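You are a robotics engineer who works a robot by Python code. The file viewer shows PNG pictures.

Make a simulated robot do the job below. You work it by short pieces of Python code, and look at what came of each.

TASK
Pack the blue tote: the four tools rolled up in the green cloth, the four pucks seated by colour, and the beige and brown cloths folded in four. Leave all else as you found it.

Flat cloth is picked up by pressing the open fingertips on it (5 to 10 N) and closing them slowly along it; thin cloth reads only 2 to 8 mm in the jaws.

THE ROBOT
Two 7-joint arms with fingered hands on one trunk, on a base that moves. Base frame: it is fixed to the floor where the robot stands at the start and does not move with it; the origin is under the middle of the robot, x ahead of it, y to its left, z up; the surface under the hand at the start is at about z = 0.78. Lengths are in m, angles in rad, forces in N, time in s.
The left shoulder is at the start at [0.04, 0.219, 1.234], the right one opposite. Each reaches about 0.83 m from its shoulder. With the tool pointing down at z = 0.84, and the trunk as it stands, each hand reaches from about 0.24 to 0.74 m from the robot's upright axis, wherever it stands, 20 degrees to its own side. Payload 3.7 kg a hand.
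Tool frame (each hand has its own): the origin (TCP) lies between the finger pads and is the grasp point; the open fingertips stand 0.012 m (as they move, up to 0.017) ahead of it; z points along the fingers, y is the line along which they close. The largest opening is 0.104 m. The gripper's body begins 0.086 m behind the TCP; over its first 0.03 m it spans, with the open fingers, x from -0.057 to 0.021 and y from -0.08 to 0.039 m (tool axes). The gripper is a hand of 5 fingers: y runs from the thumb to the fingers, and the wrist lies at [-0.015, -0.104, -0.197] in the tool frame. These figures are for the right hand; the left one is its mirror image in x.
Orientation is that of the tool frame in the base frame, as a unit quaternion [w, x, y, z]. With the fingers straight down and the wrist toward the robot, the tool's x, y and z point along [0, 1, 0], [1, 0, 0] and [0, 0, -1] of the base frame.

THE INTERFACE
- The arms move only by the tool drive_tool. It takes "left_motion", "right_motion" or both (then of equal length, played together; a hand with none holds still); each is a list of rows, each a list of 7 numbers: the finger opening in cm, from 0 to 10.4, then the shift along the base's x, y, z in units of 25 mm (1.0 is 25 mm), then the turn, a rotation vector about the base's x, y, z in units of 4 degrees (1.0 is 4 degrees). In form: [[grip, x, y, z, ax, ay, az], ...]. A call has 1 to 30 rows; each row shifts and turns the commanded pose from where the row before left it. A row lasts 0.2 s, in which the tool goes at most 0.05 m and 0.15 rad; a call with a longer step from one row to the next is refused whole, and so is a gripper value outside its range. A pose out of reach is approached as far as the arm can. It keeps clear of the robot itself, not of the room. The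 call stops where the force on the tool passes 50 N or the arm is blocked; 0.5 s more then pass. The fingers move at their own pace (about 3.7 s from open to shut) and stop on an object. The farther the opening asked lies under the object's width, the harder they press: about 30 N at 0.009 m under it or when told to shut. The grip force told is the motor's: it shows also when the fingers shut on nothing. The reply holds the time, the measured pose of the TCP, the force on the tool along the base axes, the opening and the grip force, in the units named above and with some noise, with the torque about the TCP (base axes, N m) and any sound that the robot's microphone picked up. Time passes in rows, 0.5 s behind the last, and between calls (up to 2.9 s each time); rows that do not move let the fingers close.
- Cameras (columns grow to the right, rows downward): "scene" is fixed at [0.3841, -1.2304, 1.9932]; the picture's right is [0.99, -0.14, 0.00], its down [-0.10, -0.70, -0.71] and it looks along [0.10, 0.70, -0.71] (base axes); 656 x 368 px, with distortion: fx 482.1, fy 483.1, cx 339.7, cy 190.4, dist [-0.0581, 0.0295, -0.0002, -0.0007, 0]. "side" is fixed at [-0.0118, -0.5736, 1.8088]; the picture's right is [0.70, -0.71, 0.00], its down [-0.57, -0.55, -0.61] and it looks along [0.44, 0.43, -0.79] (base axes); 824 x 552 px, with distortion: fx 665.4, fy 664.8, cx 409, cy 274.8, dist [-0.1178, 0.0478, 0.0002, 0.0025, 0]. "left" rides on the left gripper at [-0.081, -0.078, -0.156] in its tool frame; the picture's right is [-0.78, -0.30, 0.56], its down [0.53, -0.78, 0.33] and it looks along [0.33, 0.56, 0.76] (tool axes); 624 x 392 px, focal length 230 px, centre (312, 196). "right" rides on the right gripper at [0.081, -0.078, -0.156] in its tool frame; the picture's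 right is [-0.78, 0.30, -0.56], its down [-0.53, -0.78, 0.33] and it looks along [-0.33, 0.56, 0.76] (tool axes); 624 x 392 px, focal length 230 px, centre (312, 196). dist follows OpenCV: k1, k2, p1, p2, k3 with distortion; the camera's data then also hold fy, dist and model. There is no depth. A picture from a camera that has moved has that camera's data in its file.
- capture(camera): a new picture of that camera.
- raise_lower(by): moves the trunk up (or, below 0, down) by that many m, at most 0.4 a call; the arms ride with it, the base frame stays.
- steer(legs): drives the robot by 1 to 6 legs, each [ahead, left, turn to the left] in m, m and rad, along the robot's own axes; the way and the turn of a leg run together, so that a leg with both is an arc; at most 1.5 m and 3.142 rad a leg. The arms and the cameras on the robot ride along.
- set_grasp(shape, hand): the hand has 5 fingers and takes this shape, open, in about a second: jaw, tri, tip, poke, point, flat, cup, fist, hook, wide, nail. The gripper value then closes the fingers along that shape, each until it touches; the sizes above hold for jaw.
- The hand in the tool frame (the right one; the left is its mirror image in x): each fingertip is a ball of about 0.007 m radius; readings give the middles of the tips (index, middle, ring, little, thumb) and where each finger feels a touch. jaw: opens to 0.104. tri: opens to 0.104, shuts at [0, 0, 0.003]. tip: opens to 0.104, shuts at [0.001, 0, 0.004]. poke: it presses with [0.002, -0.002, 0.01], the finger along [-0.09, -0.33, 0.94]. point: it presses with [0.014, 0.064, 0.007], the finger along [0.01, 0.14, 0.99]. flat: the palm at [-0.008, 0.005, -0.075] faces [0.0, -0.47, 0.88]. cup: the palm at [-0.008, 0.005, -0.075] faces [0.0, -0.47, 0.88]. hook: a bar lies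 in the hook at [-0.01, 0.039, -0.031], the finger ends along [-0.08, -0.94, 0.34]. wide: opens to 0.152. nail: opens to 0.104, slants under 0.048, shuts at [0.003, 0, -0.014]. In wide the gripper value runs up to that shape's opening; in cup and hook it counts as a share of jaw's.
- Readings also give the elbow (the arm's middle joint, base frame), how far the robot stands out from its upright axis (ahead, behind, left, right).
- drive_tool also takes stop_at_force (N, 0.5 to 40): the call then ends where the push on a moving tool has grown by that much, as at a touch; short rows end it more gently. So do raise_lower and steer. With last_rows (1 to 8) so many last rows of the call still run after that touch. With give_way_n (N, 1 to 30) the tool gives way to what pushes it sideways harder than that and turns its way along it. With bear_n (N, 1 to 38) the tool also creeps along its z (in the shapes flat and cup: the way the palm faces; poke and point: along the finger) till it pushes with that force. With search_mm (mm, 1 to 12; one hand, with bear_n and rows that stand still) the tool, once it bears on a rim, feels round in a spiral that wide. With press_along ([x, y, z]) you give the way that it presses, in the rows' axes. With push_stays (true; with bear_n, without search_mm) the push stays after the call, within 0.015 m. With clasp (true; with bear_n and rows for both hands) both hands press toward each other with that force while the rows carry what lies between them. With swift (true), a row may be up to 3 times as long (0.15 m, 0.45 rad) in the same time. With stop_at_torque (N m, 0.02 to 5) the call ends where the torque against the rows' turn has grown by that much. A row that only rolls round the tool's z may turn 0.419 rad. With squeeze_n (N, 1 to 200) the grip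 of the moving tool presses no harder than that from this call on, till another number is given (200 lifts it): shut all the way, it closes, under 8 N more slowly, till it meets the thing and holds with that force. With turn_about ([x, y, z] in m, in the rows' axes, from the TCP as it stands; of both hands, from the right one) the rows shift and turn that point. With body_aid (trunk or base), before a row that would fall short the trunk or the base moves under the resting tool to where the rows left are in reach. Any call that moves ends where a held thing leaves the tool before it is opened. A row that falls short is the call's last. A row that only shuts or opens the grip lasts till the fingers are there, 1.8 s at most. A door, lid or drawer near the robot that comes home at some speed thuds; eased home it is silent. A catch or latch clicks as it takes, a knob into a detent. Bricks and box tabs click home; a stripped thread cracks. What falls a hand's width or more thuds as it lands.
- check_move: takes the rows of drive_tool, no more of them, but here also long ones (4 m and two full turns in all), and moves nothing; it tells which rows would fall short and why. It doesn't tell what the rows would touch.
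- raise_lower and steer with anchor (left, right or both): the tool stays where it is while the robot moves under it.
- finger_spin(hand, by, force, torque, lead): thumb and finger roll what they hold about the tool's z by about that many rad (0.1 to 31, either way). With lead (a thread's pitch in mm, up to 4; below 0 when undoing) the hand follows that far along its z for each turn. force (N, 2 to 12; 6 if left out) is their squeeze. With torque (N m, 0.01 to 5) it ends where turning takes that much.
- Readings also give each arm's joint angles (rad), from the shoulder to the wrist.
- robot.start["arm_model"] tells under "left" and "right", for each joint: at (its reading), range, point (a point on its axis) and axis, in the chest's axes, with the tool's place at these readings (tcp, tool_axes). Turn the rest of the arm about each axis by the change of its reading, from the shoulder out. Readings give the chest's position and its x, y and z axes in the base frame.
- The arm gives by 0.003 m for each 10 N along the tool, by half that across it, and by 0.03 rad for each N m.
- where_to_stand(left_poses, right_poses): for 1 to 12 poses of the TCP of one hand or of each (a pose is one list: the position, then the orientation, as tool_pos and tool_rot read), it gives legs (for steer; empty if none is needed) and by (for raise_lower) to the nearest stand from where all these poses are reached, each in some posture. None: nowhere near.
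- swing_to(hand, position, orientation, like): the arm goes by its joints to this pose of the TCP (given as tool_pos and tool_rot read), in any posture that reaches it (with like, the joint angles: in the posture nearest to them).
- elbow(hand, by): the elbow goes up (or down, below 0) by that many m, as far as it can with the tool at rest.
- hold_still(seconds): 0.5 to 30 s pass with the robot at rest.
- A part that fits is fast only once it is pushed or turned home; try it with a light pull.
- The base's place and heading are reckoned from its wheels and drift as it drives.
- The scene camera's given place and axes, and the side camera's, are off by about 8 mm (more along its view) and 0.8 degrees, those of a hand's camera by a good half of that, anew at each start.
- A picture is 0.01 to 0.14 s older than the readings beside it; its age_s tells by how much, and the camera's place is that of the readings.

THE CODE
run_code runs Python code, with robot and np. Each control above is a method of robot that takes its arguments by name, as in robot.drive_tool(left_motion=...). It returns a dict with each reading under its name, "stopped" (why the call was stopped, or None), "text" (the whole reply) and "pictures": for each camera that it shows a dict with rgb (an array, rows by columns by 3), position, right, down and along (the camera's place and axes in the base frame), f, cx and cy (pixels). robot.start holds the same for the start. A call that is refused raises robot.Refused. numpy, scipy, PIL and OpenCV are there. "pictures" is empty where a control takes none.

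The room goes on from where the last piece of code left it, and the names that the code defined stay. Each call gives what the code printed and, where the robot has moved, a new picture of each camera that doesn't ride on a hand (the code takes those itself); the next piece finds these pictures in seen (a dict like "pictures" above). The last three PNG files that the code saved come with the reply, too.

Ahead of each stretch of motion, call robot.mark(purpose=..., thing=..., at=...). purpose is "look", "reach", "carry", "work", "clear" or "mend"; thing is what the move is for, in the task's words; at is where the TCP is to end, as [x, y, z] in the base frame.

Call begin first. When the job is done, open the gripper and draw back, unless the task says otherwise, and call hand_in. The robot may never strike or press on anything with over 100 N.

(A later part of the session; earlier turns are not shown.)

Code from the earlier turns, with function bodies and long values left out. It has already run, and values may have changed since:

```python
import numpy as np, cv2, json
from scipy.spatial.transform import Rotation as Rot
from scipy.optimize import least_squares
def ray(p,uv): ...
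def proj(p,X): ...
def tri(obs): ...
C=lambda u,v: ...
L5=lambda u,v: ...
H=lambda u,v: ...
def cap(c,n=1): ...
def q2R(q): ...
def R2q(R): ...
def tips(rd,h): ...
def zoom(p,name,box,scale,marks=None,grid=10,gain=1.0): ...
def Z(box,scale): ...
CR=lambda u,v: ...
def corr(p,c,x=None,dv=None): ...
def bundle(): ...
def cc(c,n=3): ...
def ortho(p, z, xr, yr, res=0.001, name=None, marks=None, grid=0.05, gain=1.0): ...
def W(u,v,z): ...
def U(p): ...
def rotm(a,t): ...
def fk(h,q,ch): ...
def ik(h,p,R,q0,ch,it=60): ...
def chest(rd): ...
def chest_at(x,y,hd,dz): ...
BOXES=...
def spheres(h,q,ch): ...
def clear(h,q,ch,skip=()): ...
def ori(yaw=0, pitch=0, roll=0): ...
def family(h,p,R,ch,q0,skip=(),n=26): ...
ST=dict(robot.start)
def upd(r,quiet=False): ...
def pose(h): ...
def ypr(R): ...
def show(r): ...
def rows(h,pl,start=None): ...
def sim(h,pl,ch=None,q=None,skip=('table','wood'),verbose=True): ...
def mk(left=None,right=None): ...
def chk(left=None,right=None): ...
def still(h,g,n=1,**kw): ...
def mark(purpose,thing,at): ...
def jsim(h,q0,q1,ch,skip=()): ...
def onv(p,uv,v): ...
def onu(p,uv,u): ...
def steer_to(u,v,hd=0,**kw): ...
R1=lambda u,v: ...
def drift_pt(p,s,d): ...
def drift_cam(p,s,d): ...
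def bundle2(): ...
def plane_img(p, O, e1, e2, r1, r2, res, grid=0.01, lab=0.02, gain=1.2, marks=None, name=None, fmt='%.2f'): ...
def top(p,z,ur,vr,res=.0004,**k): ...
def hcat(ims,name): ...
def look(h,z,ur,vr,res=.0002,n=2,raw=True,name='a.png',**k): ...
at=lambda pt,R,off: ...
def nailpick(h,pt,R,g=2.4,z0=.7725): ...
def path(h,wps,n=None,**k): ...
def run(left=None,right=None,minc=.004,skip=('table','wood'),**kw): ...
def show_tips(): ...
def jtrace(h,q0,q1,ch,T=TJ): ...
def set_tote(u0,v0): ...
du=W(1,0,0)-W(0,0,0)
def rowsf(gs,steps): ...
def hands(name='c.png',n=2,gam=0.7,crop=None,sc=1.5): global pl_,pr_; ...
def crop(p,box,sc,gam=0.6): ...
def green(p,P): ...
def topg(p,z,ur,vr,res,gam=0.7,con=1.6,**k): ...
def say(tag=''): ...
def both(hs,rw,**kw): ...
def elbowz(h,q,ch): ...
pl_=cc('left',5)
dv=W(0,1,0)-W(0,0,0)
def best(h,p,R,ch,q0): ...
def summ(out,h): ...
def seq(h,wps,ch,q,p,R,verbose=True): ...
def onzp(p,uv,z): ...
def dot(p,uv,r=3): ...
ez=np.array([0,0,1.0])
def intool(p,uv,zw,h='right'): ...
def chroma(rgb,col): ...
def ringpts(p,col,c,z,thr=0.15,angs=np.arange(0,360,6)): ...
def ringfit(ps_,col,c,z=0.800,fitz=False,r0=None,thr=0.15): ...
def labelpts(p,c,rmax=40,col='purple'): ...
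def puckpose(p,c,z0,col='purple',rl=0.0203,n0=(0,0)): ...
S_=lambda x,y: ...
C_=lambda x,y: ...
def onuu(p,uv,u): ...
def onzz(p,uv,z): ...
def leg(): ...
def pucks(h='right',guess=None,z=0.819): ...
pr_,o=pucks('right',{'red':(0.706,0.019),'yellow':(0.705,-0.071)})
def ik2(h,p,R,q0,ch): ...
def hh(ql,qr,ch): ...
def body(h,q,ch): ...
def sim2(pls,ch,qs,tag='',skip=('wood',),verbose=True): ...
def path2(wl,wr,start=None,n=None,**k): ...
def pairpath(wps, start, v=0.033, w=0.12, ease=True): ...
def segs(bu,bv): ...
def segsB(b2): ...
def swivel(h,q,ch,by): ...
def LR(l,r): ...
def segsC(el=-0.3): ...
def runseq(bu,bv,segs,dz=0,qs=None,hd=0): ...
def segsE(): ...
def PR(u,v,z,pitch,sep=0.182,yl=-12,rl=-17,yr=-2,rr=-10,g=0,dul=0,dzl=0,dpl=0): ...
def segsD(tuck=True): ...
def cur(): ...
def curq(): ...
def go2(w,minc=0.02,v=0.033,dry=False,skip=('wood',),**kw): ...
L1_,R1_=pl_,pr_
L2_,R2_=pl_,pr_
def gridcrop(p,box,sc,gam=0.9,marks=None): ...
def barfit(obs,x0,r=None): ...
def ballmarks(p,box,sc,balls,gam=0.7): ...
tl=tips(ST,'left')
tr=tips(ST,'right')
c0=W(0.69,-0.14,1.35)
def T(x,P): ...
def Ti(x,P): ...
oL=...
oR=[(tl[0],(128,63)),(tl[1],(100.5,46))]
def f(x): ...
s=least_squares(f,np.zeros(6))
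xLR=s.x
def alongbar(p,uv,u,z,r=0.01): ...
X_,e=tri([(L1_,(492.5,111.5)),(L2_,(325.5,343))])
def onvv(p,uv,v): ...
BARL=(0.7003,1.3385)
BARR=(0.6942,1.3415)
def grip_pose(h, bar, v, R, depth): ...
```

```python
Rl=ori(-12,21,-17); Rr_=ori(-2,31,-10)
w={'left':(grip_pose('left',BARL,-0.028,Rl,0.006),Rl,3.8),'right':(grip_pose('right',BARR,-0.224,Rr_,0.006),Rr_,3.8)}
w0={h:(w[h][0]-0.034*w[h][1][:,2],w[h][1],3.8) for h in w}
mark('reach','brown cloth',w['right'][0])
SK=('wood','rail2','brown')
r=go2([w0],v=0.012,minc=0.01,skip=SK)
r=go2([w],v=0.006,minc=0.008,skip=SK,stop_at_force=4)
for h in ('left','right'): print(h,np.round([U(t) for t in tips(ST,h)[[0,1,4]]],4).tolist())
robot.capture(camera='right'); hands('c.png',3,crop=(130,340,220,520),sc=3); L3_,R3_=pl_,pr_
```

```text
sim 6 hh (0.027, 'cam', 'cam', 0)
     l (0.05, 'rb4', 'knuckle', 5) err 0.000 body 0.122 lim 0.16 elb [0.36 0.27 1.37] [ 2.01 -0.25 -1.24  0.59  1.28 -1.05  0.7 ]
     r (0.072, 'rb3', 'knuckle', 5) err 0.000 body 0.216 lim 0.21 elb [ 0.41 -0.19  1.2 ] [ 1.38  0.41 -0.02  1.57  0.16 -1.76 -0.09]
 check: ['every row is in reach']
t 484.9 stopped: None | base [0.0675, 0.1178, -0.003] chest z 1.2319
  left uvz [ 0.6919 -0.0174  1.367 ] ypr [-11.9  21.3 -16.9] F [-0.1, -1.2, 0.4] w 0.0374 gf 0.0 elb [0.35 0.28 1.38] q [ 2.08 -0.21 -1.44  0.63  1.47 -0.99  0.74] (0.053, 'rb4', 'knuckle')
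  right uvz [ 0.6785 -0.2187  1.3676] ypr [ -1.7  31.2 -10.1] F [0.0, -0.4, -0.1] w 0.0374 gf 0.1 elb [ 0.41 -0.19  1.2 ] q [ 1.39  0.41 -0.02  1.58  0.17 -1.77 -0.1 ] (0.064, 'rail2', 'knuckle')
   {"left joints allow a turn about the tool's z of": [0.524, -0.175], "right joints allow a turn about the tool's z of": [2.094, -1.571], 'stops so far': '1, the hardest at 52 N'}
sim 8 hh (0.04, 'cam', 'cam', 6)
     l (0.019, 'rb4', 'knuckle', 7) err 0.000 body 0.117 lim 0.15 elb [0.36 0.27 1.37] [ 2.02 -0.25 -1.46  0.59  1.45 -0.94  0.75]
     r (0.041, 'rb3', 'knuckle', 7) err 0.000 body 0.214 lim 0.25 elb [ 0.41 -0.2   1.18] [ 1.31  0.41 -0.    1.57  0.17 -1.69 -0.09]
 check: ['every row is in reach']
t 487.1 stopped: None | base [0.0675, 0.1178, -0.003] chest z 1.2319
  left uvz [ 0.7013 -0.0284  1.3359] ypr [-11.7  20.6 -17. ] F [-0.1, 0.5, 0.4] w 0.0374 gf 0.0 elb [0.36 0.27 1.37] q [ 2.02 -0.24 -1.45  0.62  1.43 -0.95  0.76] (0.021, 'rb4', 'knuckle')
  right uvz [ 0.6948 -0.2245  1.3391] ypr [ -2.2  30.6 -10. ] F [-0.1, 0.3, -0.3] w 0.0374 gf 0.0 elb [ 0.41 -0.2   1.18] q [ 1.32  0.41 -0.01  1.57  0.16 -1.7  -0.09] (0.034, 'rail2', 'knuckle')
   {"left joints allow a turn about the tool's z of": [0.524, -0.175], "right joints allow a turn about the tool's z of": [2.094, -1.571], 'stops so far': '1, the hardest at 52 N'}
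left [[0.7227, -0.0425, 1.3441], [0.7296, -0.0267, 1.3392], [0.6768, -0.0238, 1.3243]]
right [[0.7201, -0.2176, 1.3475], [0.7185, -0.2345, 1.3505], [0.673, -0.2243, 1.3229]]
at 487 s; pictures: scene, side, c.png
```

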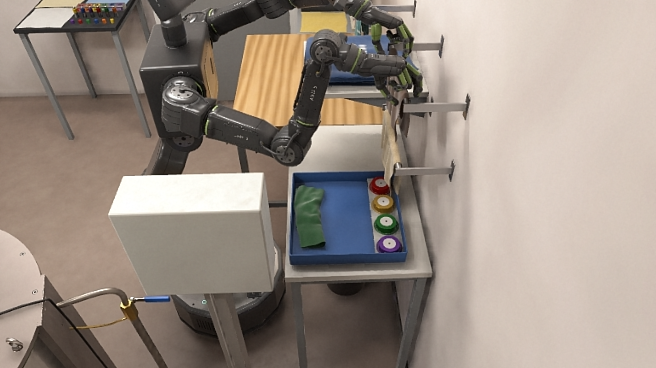

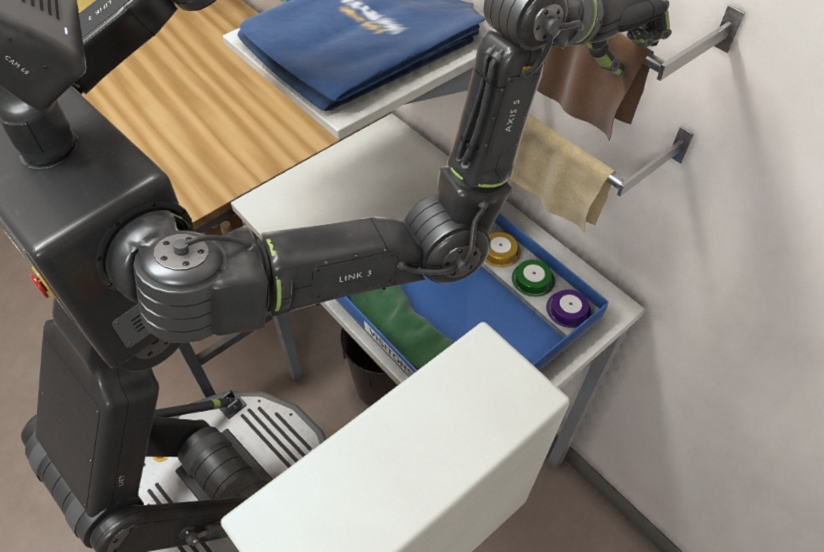

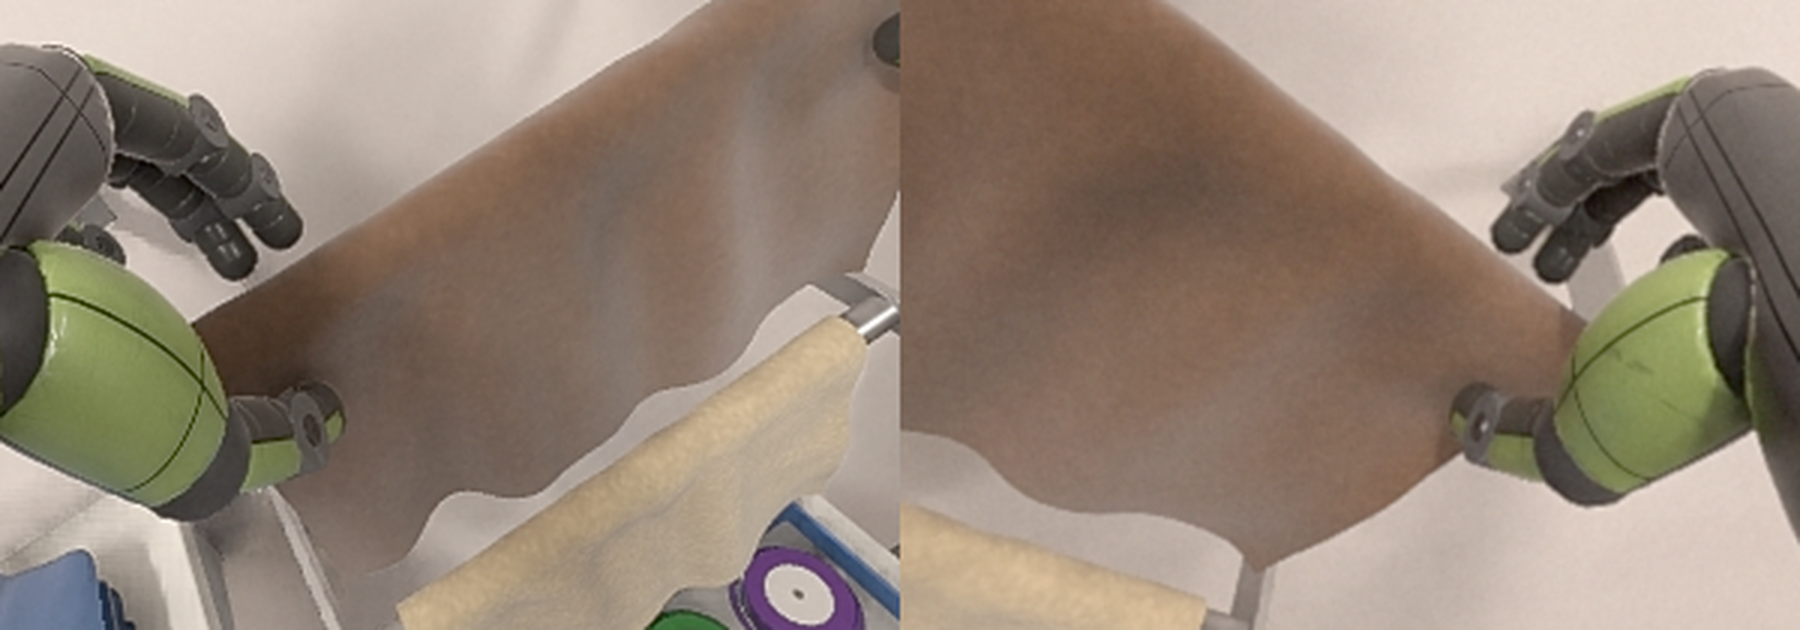

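```python
mark('work','brown cloth',pose('right')[0]+0.03*ez)
r=both(['left','right'],[[0.0,0,0,0,0,0,0]]*5,squeeze_n=8.5)
say()
for h in ('left','right'): print(h,np.round([U(t) for t in tips(ST,h)[[0,1,4]]],4).tolist(), r.get(h+'_touch'))
robot.capture(camera='right'); hands('c.png',3,crop=(130,340,220,520),sc=3)
```

```text
t 490.1 stopped: None | base [0.0675, 0.1178, -0.003] chest z 1.232
  left uvz [ 0.7028 -0.0282  1.3353] ypr [-11.7  20.7 -16.9] F [2.5, 0.5, 0.4] w 0.0084 gf 8.3 elb [0.36 0.27 1.37] q [ 2.02 -0.24 -1.46  0.63  1.43 -0.95  0.77] (0.02, 'rb4', 'knuckle')
  right uvz [ 0.6965 -0.2244  1.34  ] ypr [ -2.2  30.6 -10. ] F [3.4, 0.0, 2.4] w 0.0028 gf 8.4 elb [ 0.41 -0.2   1.18] q [ 1.32  0.41 -0.01  1.57  0.16 -1.7  -0.09] (0.035, 'rail2', 'knuckle')
   {'left_mean force': [1.68, 0.31, 0.56], 'right_mean force': [2.07, -0.02, 1.55], 'right_touch': [None, [-0.0093, 0.0052, 0.0035], None, None, None], "left joints allow a turn about the tool's z of": [0.524, -0.175], "right joints allow a turn about the tool's z of": [2.094, -1.571], 'stops so far': '1, the hardest at 52 N'}
 left w 0.0084 gf 8.3 [[-0.0089, 0.0145, 0.0054], [0.0092, 0.006, 0.0052], [-0.0007, -0.0173, 0.003]]
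 right w 0.0028 gf 8.4 [[0.01, 0.0084, 0.0069], [-0.0087, 0.0104, 0.0064], [-0.0004, -0.0174, 0.004]]
left [[0.7149, -0.041, 1.338], [0.7124, -0.0227, 1.3303], [0.6876, -0.0266, 1.3267]] None
right [[0.7084, -0.2162, 1.3369], [0.7075, -0.2345, 1.3412], [0.6834, -0.225, 1.3278]] [None, [-0.0093, 0.0052, 0.0035], None, None, None]
at 491 s; pictures: scene, side, c.png
```

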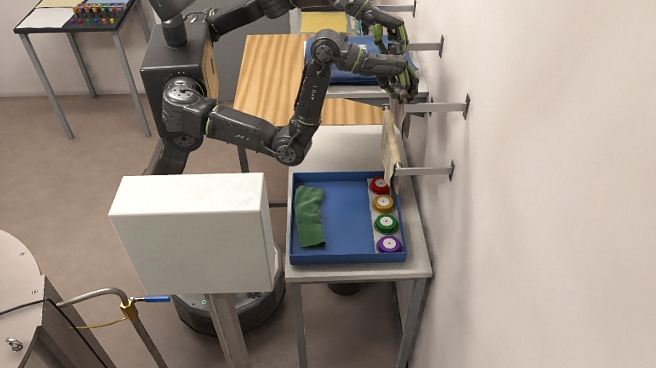

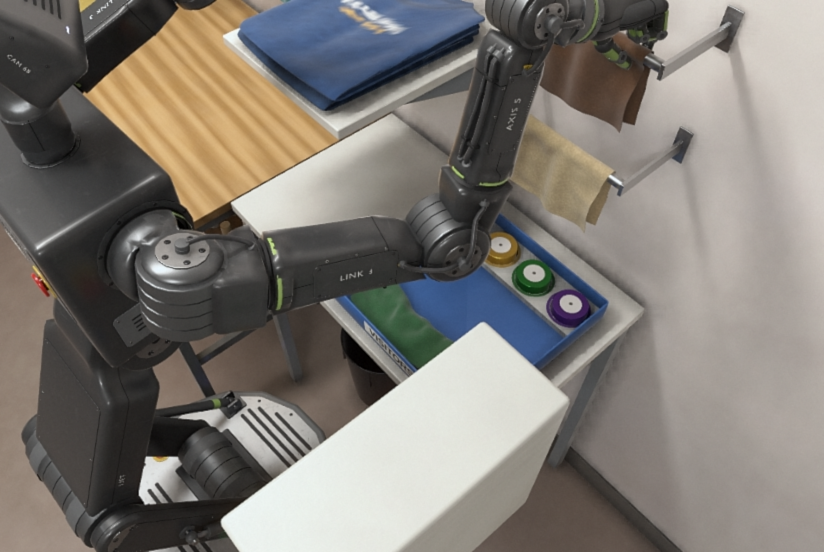

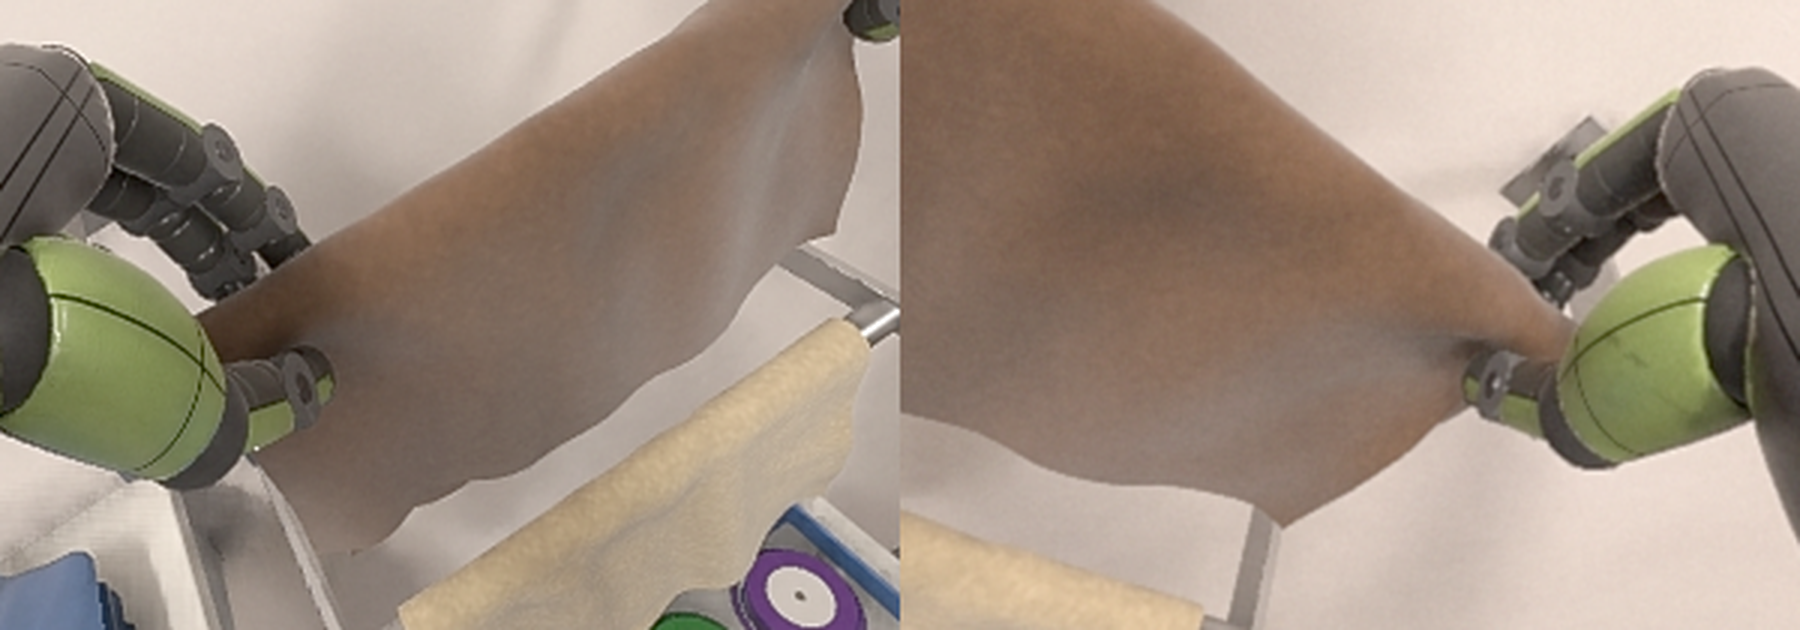

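```python
def updir(h):
    z=pose(h)[1][:,2]; d=-(z-(z@dv)*dv); return d/np.linalg.norm(d)
steps=[0.002]*5+[0.0015]*2+[0.001]*6
rw={h:rowsf([0.0]*len(steps),[s*updir(h)+(0.0005*pose(h)[1][:,1] if i<2 else 0) for i,s in enumerate(steps)]) for h in ('left','right')}
r=both(['left','right'],rw,squeeze_n=8.5,stop_at_force=22)
say()
for h in ('left','right'): print(h,np.round([U(t) for t in tips(ST,h)[[0,1,4]]],4).tolist(), r.get(h+'_touch'))
robot.capture(camera='right'); hands('c.png',3,crop=(130,340,220,520),sc=3)
ps=cc('side',3); crop(ps,(540,0,700,150),6,0.8).save('s.png')
```

```text
t 497.5 stopped: None | base [0.0674, 0.1178, -0.003] chest z 1.2321
  left uvz [ 0.6969 -0.0284  1.3578] ypr [-11.8  21.  -17.2] F [2.1, -1.0, 4.3] w 0.001 gf 8.7 elb [0.35 0.26 1.38] q [ 2.06 -0.27 -1.42  0.55  1.45 -0.98  0.71] (0.043, 'rb4', 'knuckle')
  right uvz [ 0.6854 -0.2243  1.3595] ypr [ -2.2  30.9 -10. ] F [0.4, 0.1, 5.4] w 0.0 gf 8.4 elb [ 0.41 -0.2   1.19] q [ 1.37  0.41 -0.01  1.56  0.17 -1.74 -0.09] (0.056, 'rail2', 'knuckle')
   {"left joints allow a turn about the tool's z of": [0.524, -0.175], "right joints allow a turn about the tool's z of": [2.094, -1.571], 'stops so far': '1, the hardest at 52 N'}
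 left w 0.001 gf 8.7 [[-0.0094, 0.0042, 0.0036], [0.0091, 0.0031, 0.0049], [-0.001, -0.0089, 0.0026]]
 right w 0.0 gf 8.4 [[0.0091, 0.003, 0.004], [-0.0095, 0.0037, 0.0036], [0.0001, -0.009, 0.0028]]
left [[0.6989, -0.0391, 1.3587], [0.7038, -0.0225, 1.352], [0.6892, -0.0286, 1.3526]] None
right [[0.6912, -0.2163, 1.3563], [0.6892, -0.2345, 1.3598], [0.6791, -0.2245, 1.3525]] None
at 498 s; pictures: scene, side, c.png, s.png
```

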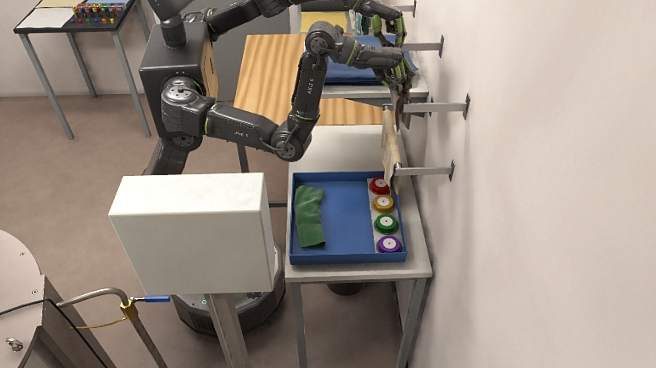

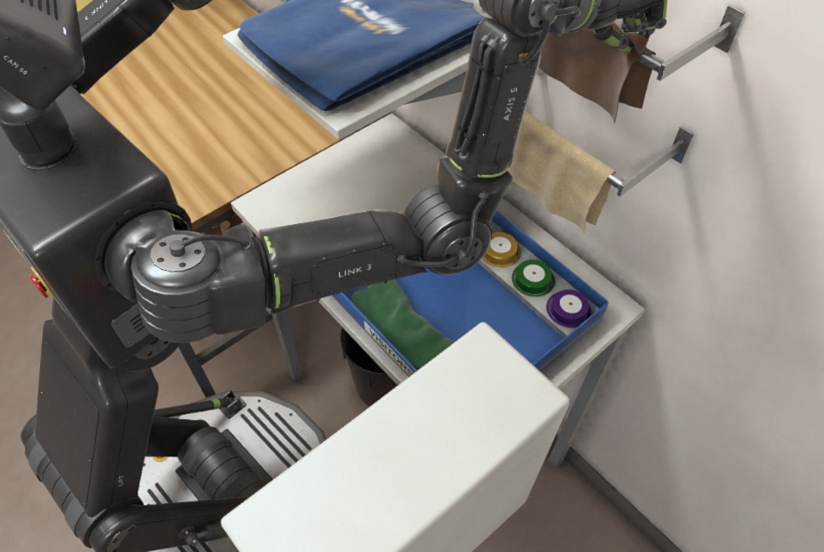

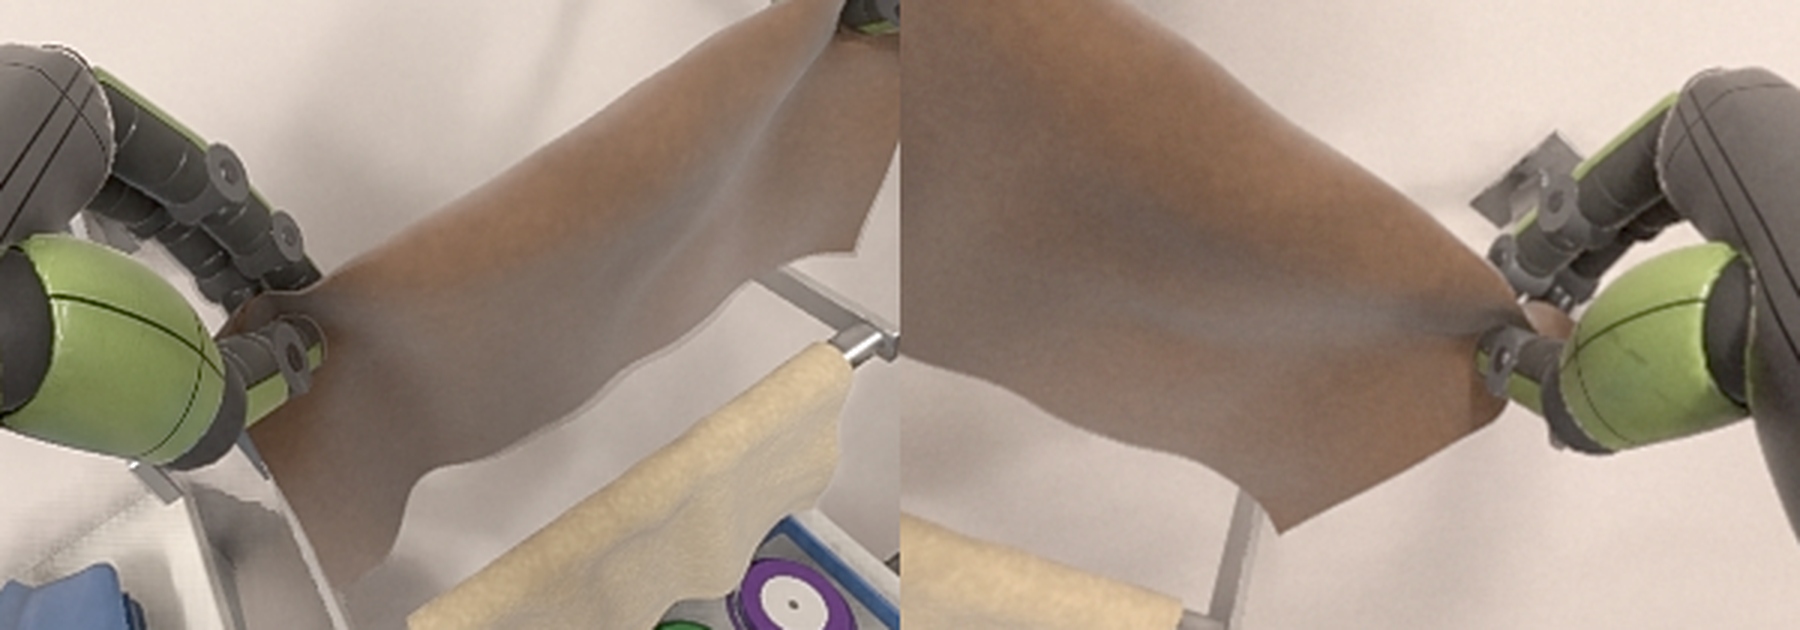

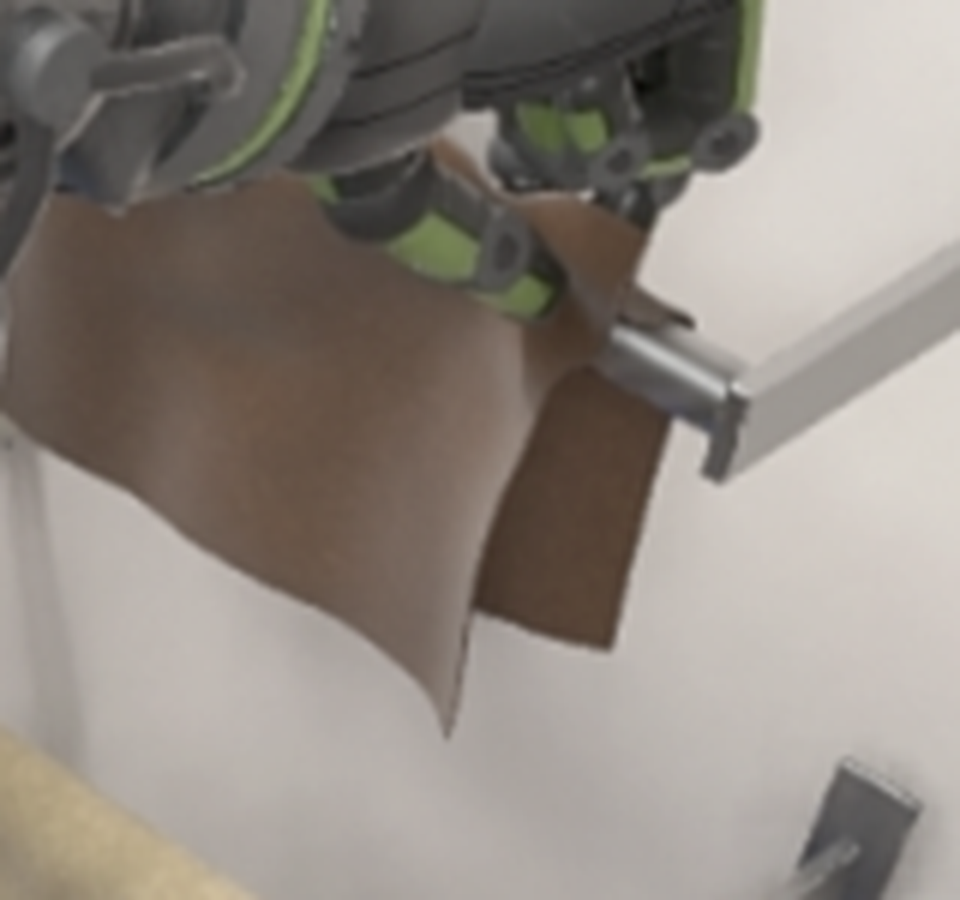

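```python
import inspect
print(BOXES)
print(SK)
for h in ['left','right']:
    print(h, pose(h))
print(list(ST.keys()))
```

```text
{'shelf': ((0.446, 0.064, 1.142), (0.829, 0.397, 1.225)), 'brk1': ((0.619, 0.08199999999999999, 1.1), (0.829, 0.10700000000000001, 1.142)), 'brk1b': ((0.719, 0.08199999999999999, 1.04), (0.829, 0.10700000000000001, 1.142)), 'brk2': ((0.619, 0.352, 1.1), (0.829, 0.382, 1.142)), 'brk2b': ((0.719, 0.352, 1.04), (0.829, 0.382, 1.142)), 'wbox': ((0.013999999999999999, -0.455, 0.872), (0.353, -0.331, 1.197)), 'wall': ((0.827, -2.008, 0), (0.999, 1.992, 2)), 'table': ((0.378, -0.341, 0.755), (0.827, 0.40499999999999997, 0.778)), 'wood': ((0.135, 0.407, 0.745), (0.749, 1.212, 0.778)), 'rail1': ((0.676, -0.278, 1.128), (0.696, 0.017, 1.152)), 'rail2': ((0.676, -0.278, 1.328), (0.696, 0.017, 1.352)), 'beige': ((0.673, -0.253, 1.018), (0.714, -0.008, 1.15)), 'brown': ((0.667, -0.253, 1.205), (0.714, -0.008, 1.35)), 'rb1': ((0.679, -0.28, 1.126), (0.829, -0.27, 1.154)), 'rb2': ((0.679, 0.009000000000000001, 1.126), (0.829, 0.019, 1.154)), 'rb3': ((0.679, -0.28, 1.326), (0.829, -0.27, 1.354)), 'rb4': ((0.679, 0.009000000000000001, 1.326), (0.829, 0.019, 1.354)), 'switch': ((np.float64(0.24608018797200695), -0.338, np.float64(0.8763860650670618)), (np.float64(0.32608018797200694), -0.293, np.float64(0.9763860650670619))), 'toteN': ((0.39799999999999996, -0.3, 0.778), (0.40399999999999997, 0.06799999999999999, 0.829)), 'toteL': ((0.39799999999999996, 0.061999999999999986, 0.778), (0.754, 0.06799999999999999, 0.829)), 'toteF': ((0.748, -0.3, 0.778), (0.754, 0.06799999999999999, 0.829)), 'toteR': ((0.39799999999999996, -0.3, 0.778), (0.754, -0.294, 0.829))}
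('wood', 'rail2', 'brown')
left (array([ 0.6928, -0.0806,  1.3578]), array([[ 0.3657,  0.8973,  0.247 ],
       [ 0.889 , -0.2582, -0.3782],
       [-0.2756,  0.3579, -0.8922]]))
right (array([ 0.6667, -0.2751,  1.3595]), array([[ 0.2004,  0.8525,  0.4828],
       [ 0.9683, -0.0974, -0.23  ],
       [-0.149 ,  0.5136, -0.845 ]]))
['stopped', 'text', 't', 'left_tool_pos', 'left_tool_rot', 'left_ft_force', 'left_moment', 'left_grip_width', 'left_finger_force', 'left_shape', 'left_fingertips', 'left_joint angles', 'left_elbow', 'right_tool_pos', 'right_tool_rot', 'right_ft_force', 'right_moment', 'right_grip_width', 'right_finger_force', 'right_shape', 'right_fingertips', 'right_joint angles', 'right_elbow', 'trunk travel left (down, up)', 'robot x, y, heading', 'stands out', 'chest position', 'chest axes', 'pictures', 'arm_model', "left joints allow a turn about the tool's z of", 'stopped in row 7 (left hand)', 'left_mean force', 'right_mean force', 'stopped in row 4 (left hand)', 'stopped in row 5 (left hand)', "right joints allow a turn about the tool's z of", 'stopped in row 3 (right hand)', 'stops so far', 'stopped in row 12 (right hand)', 'stopped in row 1 (right hand)', 'stopped in row 5 (right hand)', 'left_touch', 'right_touch', 'right hand out of reach, approached as far as the arm can', 'stopped in row 7 (right hand)', 'stopped in row 8 (right hand)', 'stopped in row 6 (right hand)']
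at 498 s; pictures: none, as the robot has not moved
```

```python
import dis
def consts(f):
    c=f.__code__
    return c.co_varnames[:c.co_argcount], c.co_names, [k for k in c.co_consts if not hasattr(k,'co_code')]
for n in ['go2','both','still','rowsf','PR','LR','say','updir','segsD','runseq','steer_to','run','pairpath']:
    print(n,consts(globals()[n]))
print(segsD())
say('now')
hands('c.png',3)
```

```text
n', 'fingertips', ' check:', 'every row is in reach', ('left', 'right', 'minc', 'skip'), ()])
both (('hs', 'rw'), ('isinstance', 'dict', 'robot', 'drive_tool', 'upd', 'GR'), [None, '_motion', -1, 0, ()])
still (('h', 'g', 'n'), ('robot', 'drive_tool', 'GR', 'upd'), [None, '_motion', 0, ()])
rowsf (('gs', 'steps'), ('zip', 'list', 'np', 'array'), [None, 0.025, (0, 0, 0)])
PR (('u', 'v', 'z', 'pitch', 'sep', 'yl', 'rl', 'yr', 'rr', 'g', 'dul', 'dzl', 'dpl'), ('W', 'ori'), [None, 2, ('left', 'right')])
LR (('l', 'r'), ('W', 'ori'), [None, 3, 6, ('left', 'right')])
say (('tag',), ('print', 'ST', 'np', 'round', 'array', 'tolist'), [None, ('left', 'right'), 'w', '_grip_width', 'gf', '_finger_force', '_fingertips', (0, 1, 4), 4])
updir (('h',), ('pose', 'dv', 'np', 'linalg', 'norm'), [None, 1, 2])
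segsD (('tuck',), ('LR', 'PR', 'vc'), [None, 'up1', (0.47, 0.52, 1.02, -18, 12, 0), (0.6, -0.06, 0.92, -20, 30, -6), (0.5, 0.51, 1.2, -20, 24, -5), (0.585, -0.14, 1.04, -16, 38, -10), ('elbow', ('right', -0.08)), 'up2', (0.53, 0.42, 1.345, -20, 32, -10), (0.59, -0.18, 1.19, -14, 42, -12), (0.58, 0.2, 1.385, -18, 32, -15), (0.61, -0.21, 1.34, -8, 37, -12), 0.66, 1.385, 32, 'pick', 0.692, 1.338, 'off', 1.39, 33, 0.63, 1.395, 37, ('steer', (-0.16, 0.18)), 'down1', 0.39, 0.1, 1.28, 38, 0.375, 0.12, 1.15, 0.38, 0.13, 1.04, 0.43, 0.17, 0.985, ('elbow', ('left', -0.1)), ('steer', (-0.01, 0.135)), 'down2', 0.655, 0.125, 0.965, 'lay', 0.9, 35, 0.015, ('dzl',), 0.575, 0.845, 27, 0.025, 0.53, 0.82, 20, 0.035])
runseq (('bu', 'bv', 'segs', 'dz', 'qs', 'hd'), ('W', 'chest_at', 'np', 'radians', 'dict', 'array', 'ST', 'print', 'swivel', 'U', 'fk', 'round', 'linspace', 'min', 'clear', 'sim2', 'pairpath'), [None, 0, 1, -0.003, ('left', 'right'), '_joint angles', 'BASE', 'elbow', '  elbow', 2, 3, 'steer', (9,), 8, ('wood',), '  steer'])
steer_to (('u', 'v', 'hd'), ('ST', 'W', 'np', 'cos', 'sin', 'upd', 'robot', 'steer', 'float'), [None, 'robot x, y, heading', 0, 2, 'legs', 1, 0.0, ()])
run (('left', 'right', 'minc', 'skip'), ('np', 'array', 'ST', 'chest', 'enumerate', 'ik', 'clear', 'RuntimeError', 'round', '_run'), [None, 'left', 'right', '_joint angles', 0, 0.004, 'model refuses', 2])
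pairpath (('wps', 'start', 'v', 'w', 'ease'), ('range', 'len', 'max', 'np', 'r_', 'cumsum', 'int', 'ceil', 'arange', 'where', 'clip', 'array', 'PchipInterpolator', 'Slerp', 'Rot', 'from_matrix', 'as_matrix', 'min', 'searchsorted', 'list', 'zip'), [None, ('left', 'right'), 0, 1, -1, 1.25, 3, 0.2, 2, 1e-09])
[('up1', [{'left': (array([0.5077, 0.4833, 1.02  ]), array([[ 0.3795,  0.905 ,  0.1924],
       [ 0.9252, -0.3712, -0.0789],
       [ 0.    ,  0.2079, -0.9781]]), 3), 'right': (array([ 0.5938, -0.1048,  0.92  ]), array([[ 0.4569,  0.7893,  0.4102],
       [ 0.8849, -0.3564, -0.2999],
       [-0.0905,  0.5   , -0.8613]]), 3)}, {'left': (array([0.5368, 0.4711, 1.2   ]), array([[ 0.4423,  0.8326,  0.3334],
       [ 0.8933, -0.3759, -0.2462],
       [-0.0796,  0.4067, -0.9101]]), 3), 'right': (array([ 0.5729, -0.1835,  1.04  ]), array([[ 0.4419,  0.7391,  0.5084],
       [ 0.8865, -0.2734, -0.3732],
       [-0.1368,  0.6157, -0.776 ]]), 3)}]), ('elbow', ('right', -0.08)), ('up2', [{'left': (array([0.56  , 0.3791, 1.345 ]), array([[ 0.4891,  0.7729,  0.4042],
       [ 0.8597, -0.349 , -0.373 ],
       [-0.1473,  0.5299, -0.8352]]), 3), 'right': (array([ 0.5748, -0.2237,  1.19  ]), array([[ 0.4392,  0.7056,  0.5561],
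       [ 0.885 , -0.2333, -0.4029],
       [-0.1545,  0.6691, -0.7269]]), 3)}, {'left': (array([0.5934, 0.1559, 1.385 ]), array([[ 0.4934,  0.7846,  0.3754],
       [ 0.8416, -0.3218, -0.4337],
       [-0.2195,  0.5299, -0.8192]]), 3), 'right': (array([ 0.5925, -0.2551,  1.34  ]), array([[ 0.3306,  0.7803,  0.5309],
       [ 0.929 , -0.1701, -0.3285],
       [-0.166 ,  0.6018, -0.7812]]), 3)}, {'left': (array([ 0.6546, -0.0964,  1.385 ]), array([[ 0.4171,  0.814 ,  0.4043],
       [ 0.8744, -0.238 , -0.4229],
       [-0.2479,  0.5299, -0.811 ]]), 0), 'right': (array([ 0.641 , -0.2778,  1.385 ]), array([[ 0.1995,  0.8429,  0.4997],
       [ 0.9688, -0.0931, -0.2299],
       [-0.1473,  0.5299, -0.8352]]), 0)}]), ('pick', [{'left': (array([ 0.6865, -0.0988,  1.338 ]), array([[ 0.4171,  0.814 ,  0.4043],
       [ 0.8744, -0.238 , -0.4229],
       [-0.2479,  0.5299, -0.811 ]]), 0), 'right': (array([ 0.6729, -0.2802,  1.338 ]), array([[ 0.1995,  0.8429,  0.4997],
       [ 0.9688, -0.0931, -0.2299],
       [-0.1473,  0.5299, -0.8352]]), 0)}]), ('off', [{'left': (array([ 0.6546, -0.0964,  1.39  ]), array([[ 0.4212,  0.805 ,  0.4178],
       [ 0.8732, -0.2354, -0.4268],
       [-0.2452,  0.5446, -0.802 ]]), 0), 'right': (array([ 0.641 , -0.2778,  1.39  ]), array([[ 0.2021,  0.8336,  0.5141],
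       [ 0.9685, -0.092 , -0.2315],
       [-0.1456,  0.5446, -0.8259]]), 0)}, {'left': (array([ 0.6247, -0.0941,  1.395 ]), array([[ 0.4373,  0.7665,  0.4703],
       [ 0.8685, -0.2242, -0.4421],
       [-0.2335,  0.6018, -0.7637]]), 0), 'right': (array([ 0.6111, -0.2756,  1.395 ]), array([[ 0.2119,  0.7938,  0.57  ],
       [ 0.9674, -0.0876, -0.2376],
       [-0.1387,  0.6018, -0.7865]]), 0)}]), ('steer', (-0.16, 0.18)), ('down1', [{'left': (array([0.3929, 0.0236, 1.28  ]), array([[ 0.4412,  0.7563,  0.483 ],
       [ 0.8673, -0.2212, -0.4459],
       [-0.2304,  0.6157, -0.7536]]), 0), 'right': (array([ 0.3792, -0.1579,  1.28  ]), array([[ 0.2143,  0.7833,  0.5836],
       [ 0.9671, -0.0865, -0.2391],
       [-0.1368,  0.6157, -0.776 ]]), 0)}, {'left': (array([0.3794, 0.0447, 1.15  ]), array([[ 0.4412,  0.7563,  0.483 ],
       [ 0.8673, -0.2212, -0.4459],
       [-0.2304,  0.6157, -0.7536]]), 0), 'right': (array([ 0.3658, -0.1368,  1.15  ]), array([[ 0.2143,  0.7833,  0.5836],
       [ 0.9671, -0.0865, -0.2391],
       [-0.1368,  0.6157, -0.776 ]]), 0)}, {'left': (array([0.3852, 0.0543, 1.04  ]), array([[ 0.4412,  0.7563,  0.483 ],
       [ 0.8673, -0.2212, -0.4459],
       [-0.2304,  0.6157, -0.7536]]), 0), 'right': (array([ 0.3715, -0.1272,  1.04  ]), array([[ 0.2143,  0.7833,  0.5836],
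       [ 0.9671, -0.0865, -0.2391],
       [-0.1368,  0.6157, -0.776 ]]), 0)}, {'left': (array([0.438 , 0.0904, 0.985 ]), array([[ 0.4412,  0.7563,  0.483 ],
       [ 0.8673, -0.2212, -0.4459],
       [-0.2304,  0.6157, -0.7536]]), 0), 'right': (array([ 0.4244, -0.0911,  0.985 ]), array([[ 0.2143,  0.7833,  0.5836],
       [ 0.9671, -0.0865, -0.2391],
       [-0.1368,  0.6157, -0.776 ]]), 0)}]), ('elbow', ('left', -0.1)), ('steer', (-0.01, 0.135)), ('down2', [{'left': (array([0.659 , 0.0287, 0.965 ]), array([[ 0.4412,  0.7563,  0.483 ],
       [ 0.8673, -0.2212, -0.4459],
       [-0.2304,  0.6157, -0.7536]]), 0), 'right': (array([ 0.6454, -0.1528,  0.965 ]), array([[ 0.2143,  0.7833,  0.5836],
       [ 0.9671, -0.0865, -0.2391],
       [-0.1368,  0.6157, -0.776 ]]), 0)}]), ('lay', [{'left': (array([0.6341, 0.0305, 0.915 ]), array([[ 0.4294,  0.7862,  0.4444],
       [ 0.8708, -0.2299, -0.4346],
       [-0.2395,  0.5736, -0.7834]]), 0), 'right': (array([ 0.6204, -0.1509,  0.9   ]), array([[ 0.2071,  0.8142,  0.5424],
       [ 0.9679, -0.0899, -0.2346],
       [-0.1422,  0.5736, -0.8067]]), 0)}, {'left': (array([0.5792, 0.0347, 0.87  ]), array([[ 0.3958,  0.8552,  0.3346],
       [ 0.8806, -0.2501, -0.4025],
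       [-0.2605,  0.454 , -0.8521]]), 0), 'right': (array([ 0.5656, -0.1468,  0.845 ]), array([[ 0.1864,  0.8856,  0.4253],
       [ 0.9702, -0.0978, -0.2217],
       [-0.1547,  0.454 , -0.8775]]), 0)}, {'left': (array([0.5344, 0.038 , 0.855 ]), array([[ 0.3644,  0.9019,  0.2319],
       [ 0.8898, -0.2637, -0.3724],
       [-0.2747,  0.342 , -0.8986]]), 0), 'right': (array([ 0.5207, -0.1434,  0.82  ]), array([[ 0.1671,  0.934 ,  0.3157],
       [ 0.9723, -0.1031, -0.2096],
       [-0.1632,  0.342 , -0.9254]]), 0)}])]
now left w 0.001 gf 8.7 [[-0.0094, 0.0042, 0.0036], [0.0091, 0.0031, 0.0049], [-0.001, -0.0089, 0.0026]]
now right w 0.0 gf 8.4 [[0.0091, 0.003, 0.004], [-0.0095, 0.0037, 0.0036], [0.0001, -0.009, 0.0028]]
at 498 s; pictures: c.png
```

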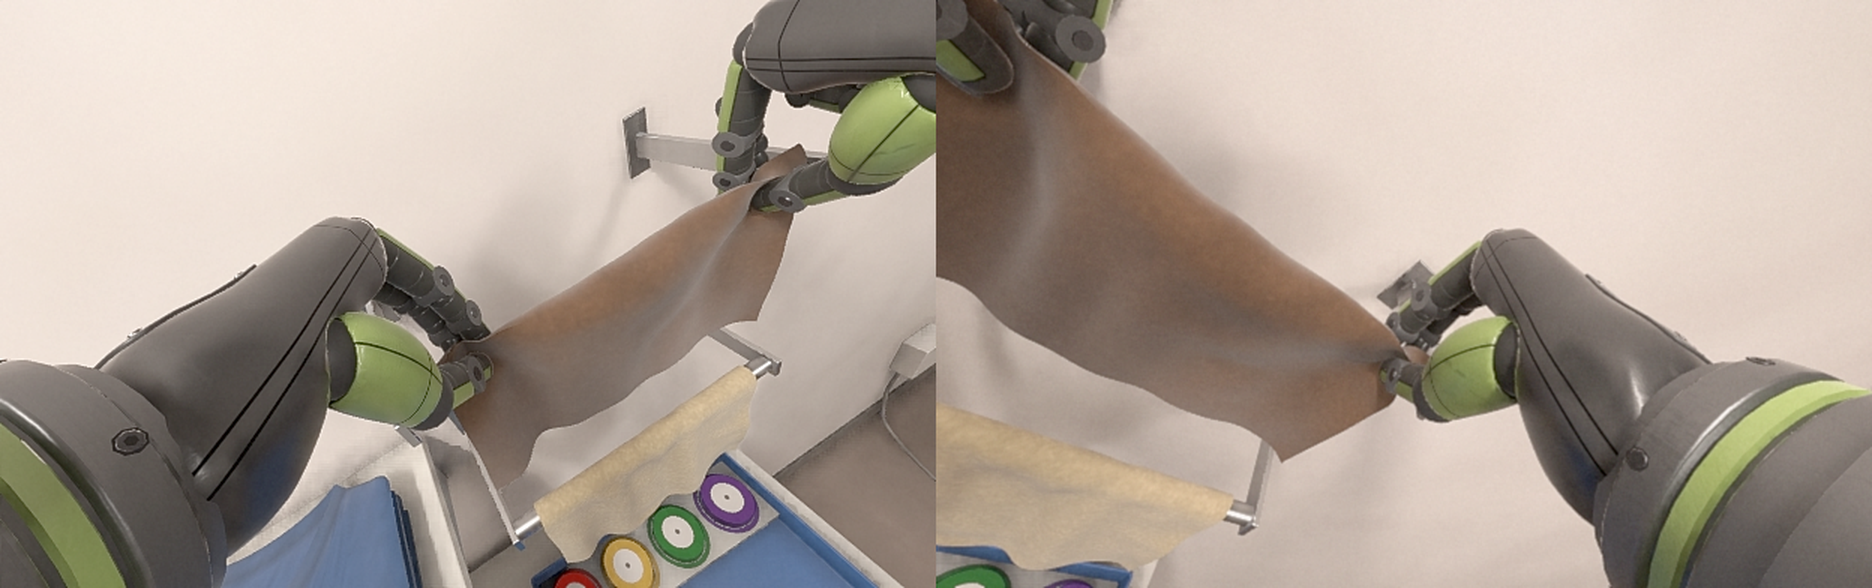

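```python
for h in ['left','right']: print(h,U(pose(h)[0]).round(4), ST[h+'_ft_force'])
mark('carry','brown cloth',W(0.68,-0.125,1.38))
st=[np.zeros(3)]*2+[0.002*ez-0.0005*du]*2+[0.003*ez-0.0012*du]*5
rw=rowsf([0]*len(st),st)
c=robot.check_move(left_motion=rw,right_motion=rw); print(c['text'][:300])
both(['left','right'],rw,squeeze_n=15)
say('lift')
for h in ['left','right']: print(h,U(pose(h)[0]).round(4), ST[h+'_ft_force'])
hands('c.png',3)
```

```text
left [ 0.6969 -0.0284  1.3578] [2.1, -1.0, 4.3]
right [ 0.6854 -0.2243  1.3595] [0.4, 0.1, 5.4]
every row is in reach
left fingertips at the last pose, as now bent (base frame): [[0.687, -0.09, 1.375], [0.692, -0.077, 1.368], [0.675, -0.033, 1.423], [0.676, -0.019, 1.424], [0.677, -0.08, 1.369]]
right fingertips at the last pose, as now bent (base frame): [[0.667, -0.267, 1.372], [0.664, -0.28
t 501.3 stopped: None | base [0.0675, 0.1178, -0.003] chest z 1.2319
  left uvz [ 0.6895 -0.0283  1.3733] ypr [-11.7  20.6 -17. ] F [-0.4, -0.2, -0.4] w 0.0 gf 14.5 elb [0.35 0.26 1.38] q [ 2.09 -0.28 -1.39  0.52  1.46 -1.01  0.69] (0.057, 'rb4', 'knuckle')
  right uvz [ 0.6795 -0.2249  1.3753] ypr [ -2.2  30.6 -10. ] F [0.2, 0.2, -0.2] w 0.0 gf 14.5 elb [ 0.41 -0.2   1.21] q [ 1.42  0.41 -0.03  1.54  0.17 -1.77 -0.1 ] (0.071, 'rail2', 'knuckle')
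   {"left joints allow a turn about the tool's z of": [0.524, 0.0], "right joints allow a turn about the tool's z of": [2.094, -1.571], 'stops so far': '1, the hardest at 52 N'}
lift left w 0.0 gf 14.5 [[-0.0086, 0.0034, 0.0026], [0.0075, 0.0017, 0.0048], [-0.0021, -0.0088, 0.002]]
lift right w 0.0 gf 14.5 [[0.008, 0.0, 0.0028], [-0.0096, 0.0024, 0.0052], [-0.0019, -0.0093, 0.0029]]
left [ 0.6895 -0.0283  1.3733] [-0.4, -0.2, -0.4]
right [ 0.6795 -0.2249  1.3753] [0.2, 0.2, -0.2]
at 502 s; pictures: scene, side, c.png
```

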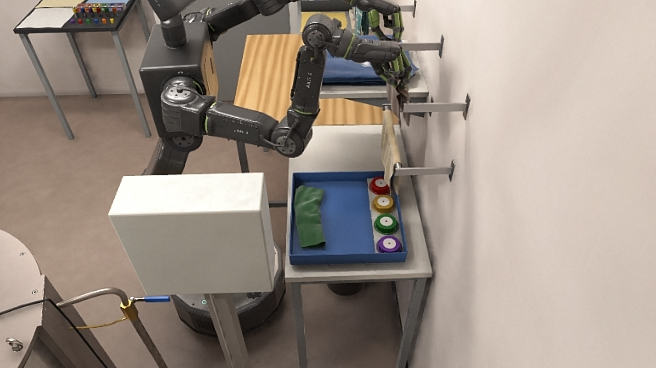

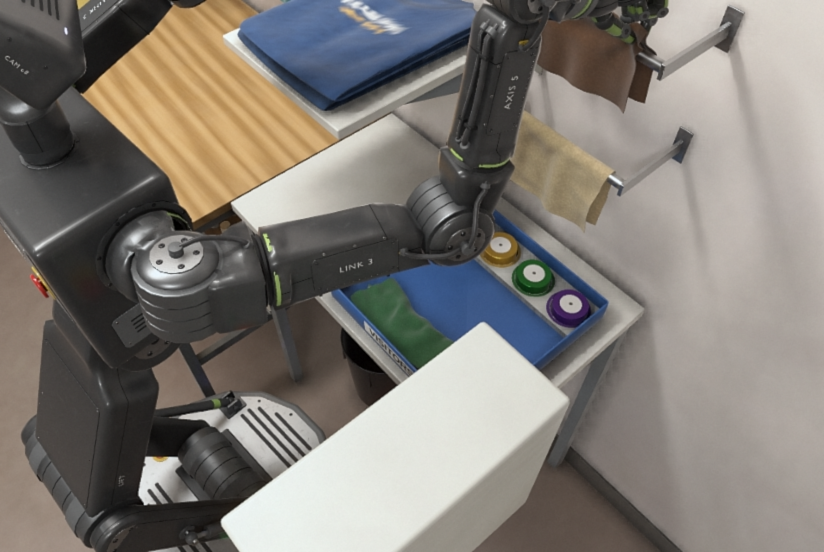

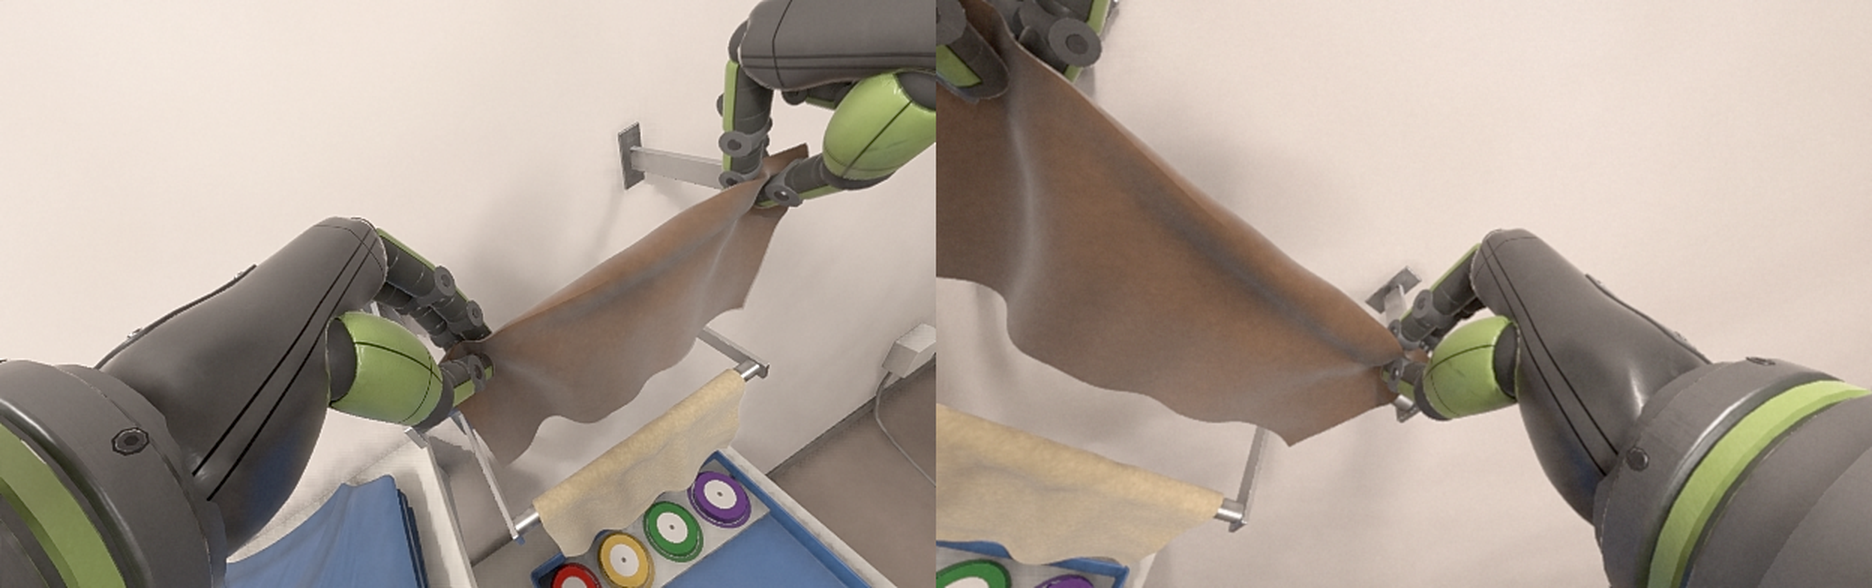

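```python
ims=[crop(pl_,(270,190,360,300),5),crop(pl_,(460,70,560,180),5),crop(pr_,(270,190,360,300),5),crop(pr_,(0,0,110,110),5)]
hcat(ims,'c.png')
p=cc('side',3)
hcat([crop(p,(520,0,760,150),5)],'d.png')
```

```text
at 502 s; pictures: c.png, d.png
```

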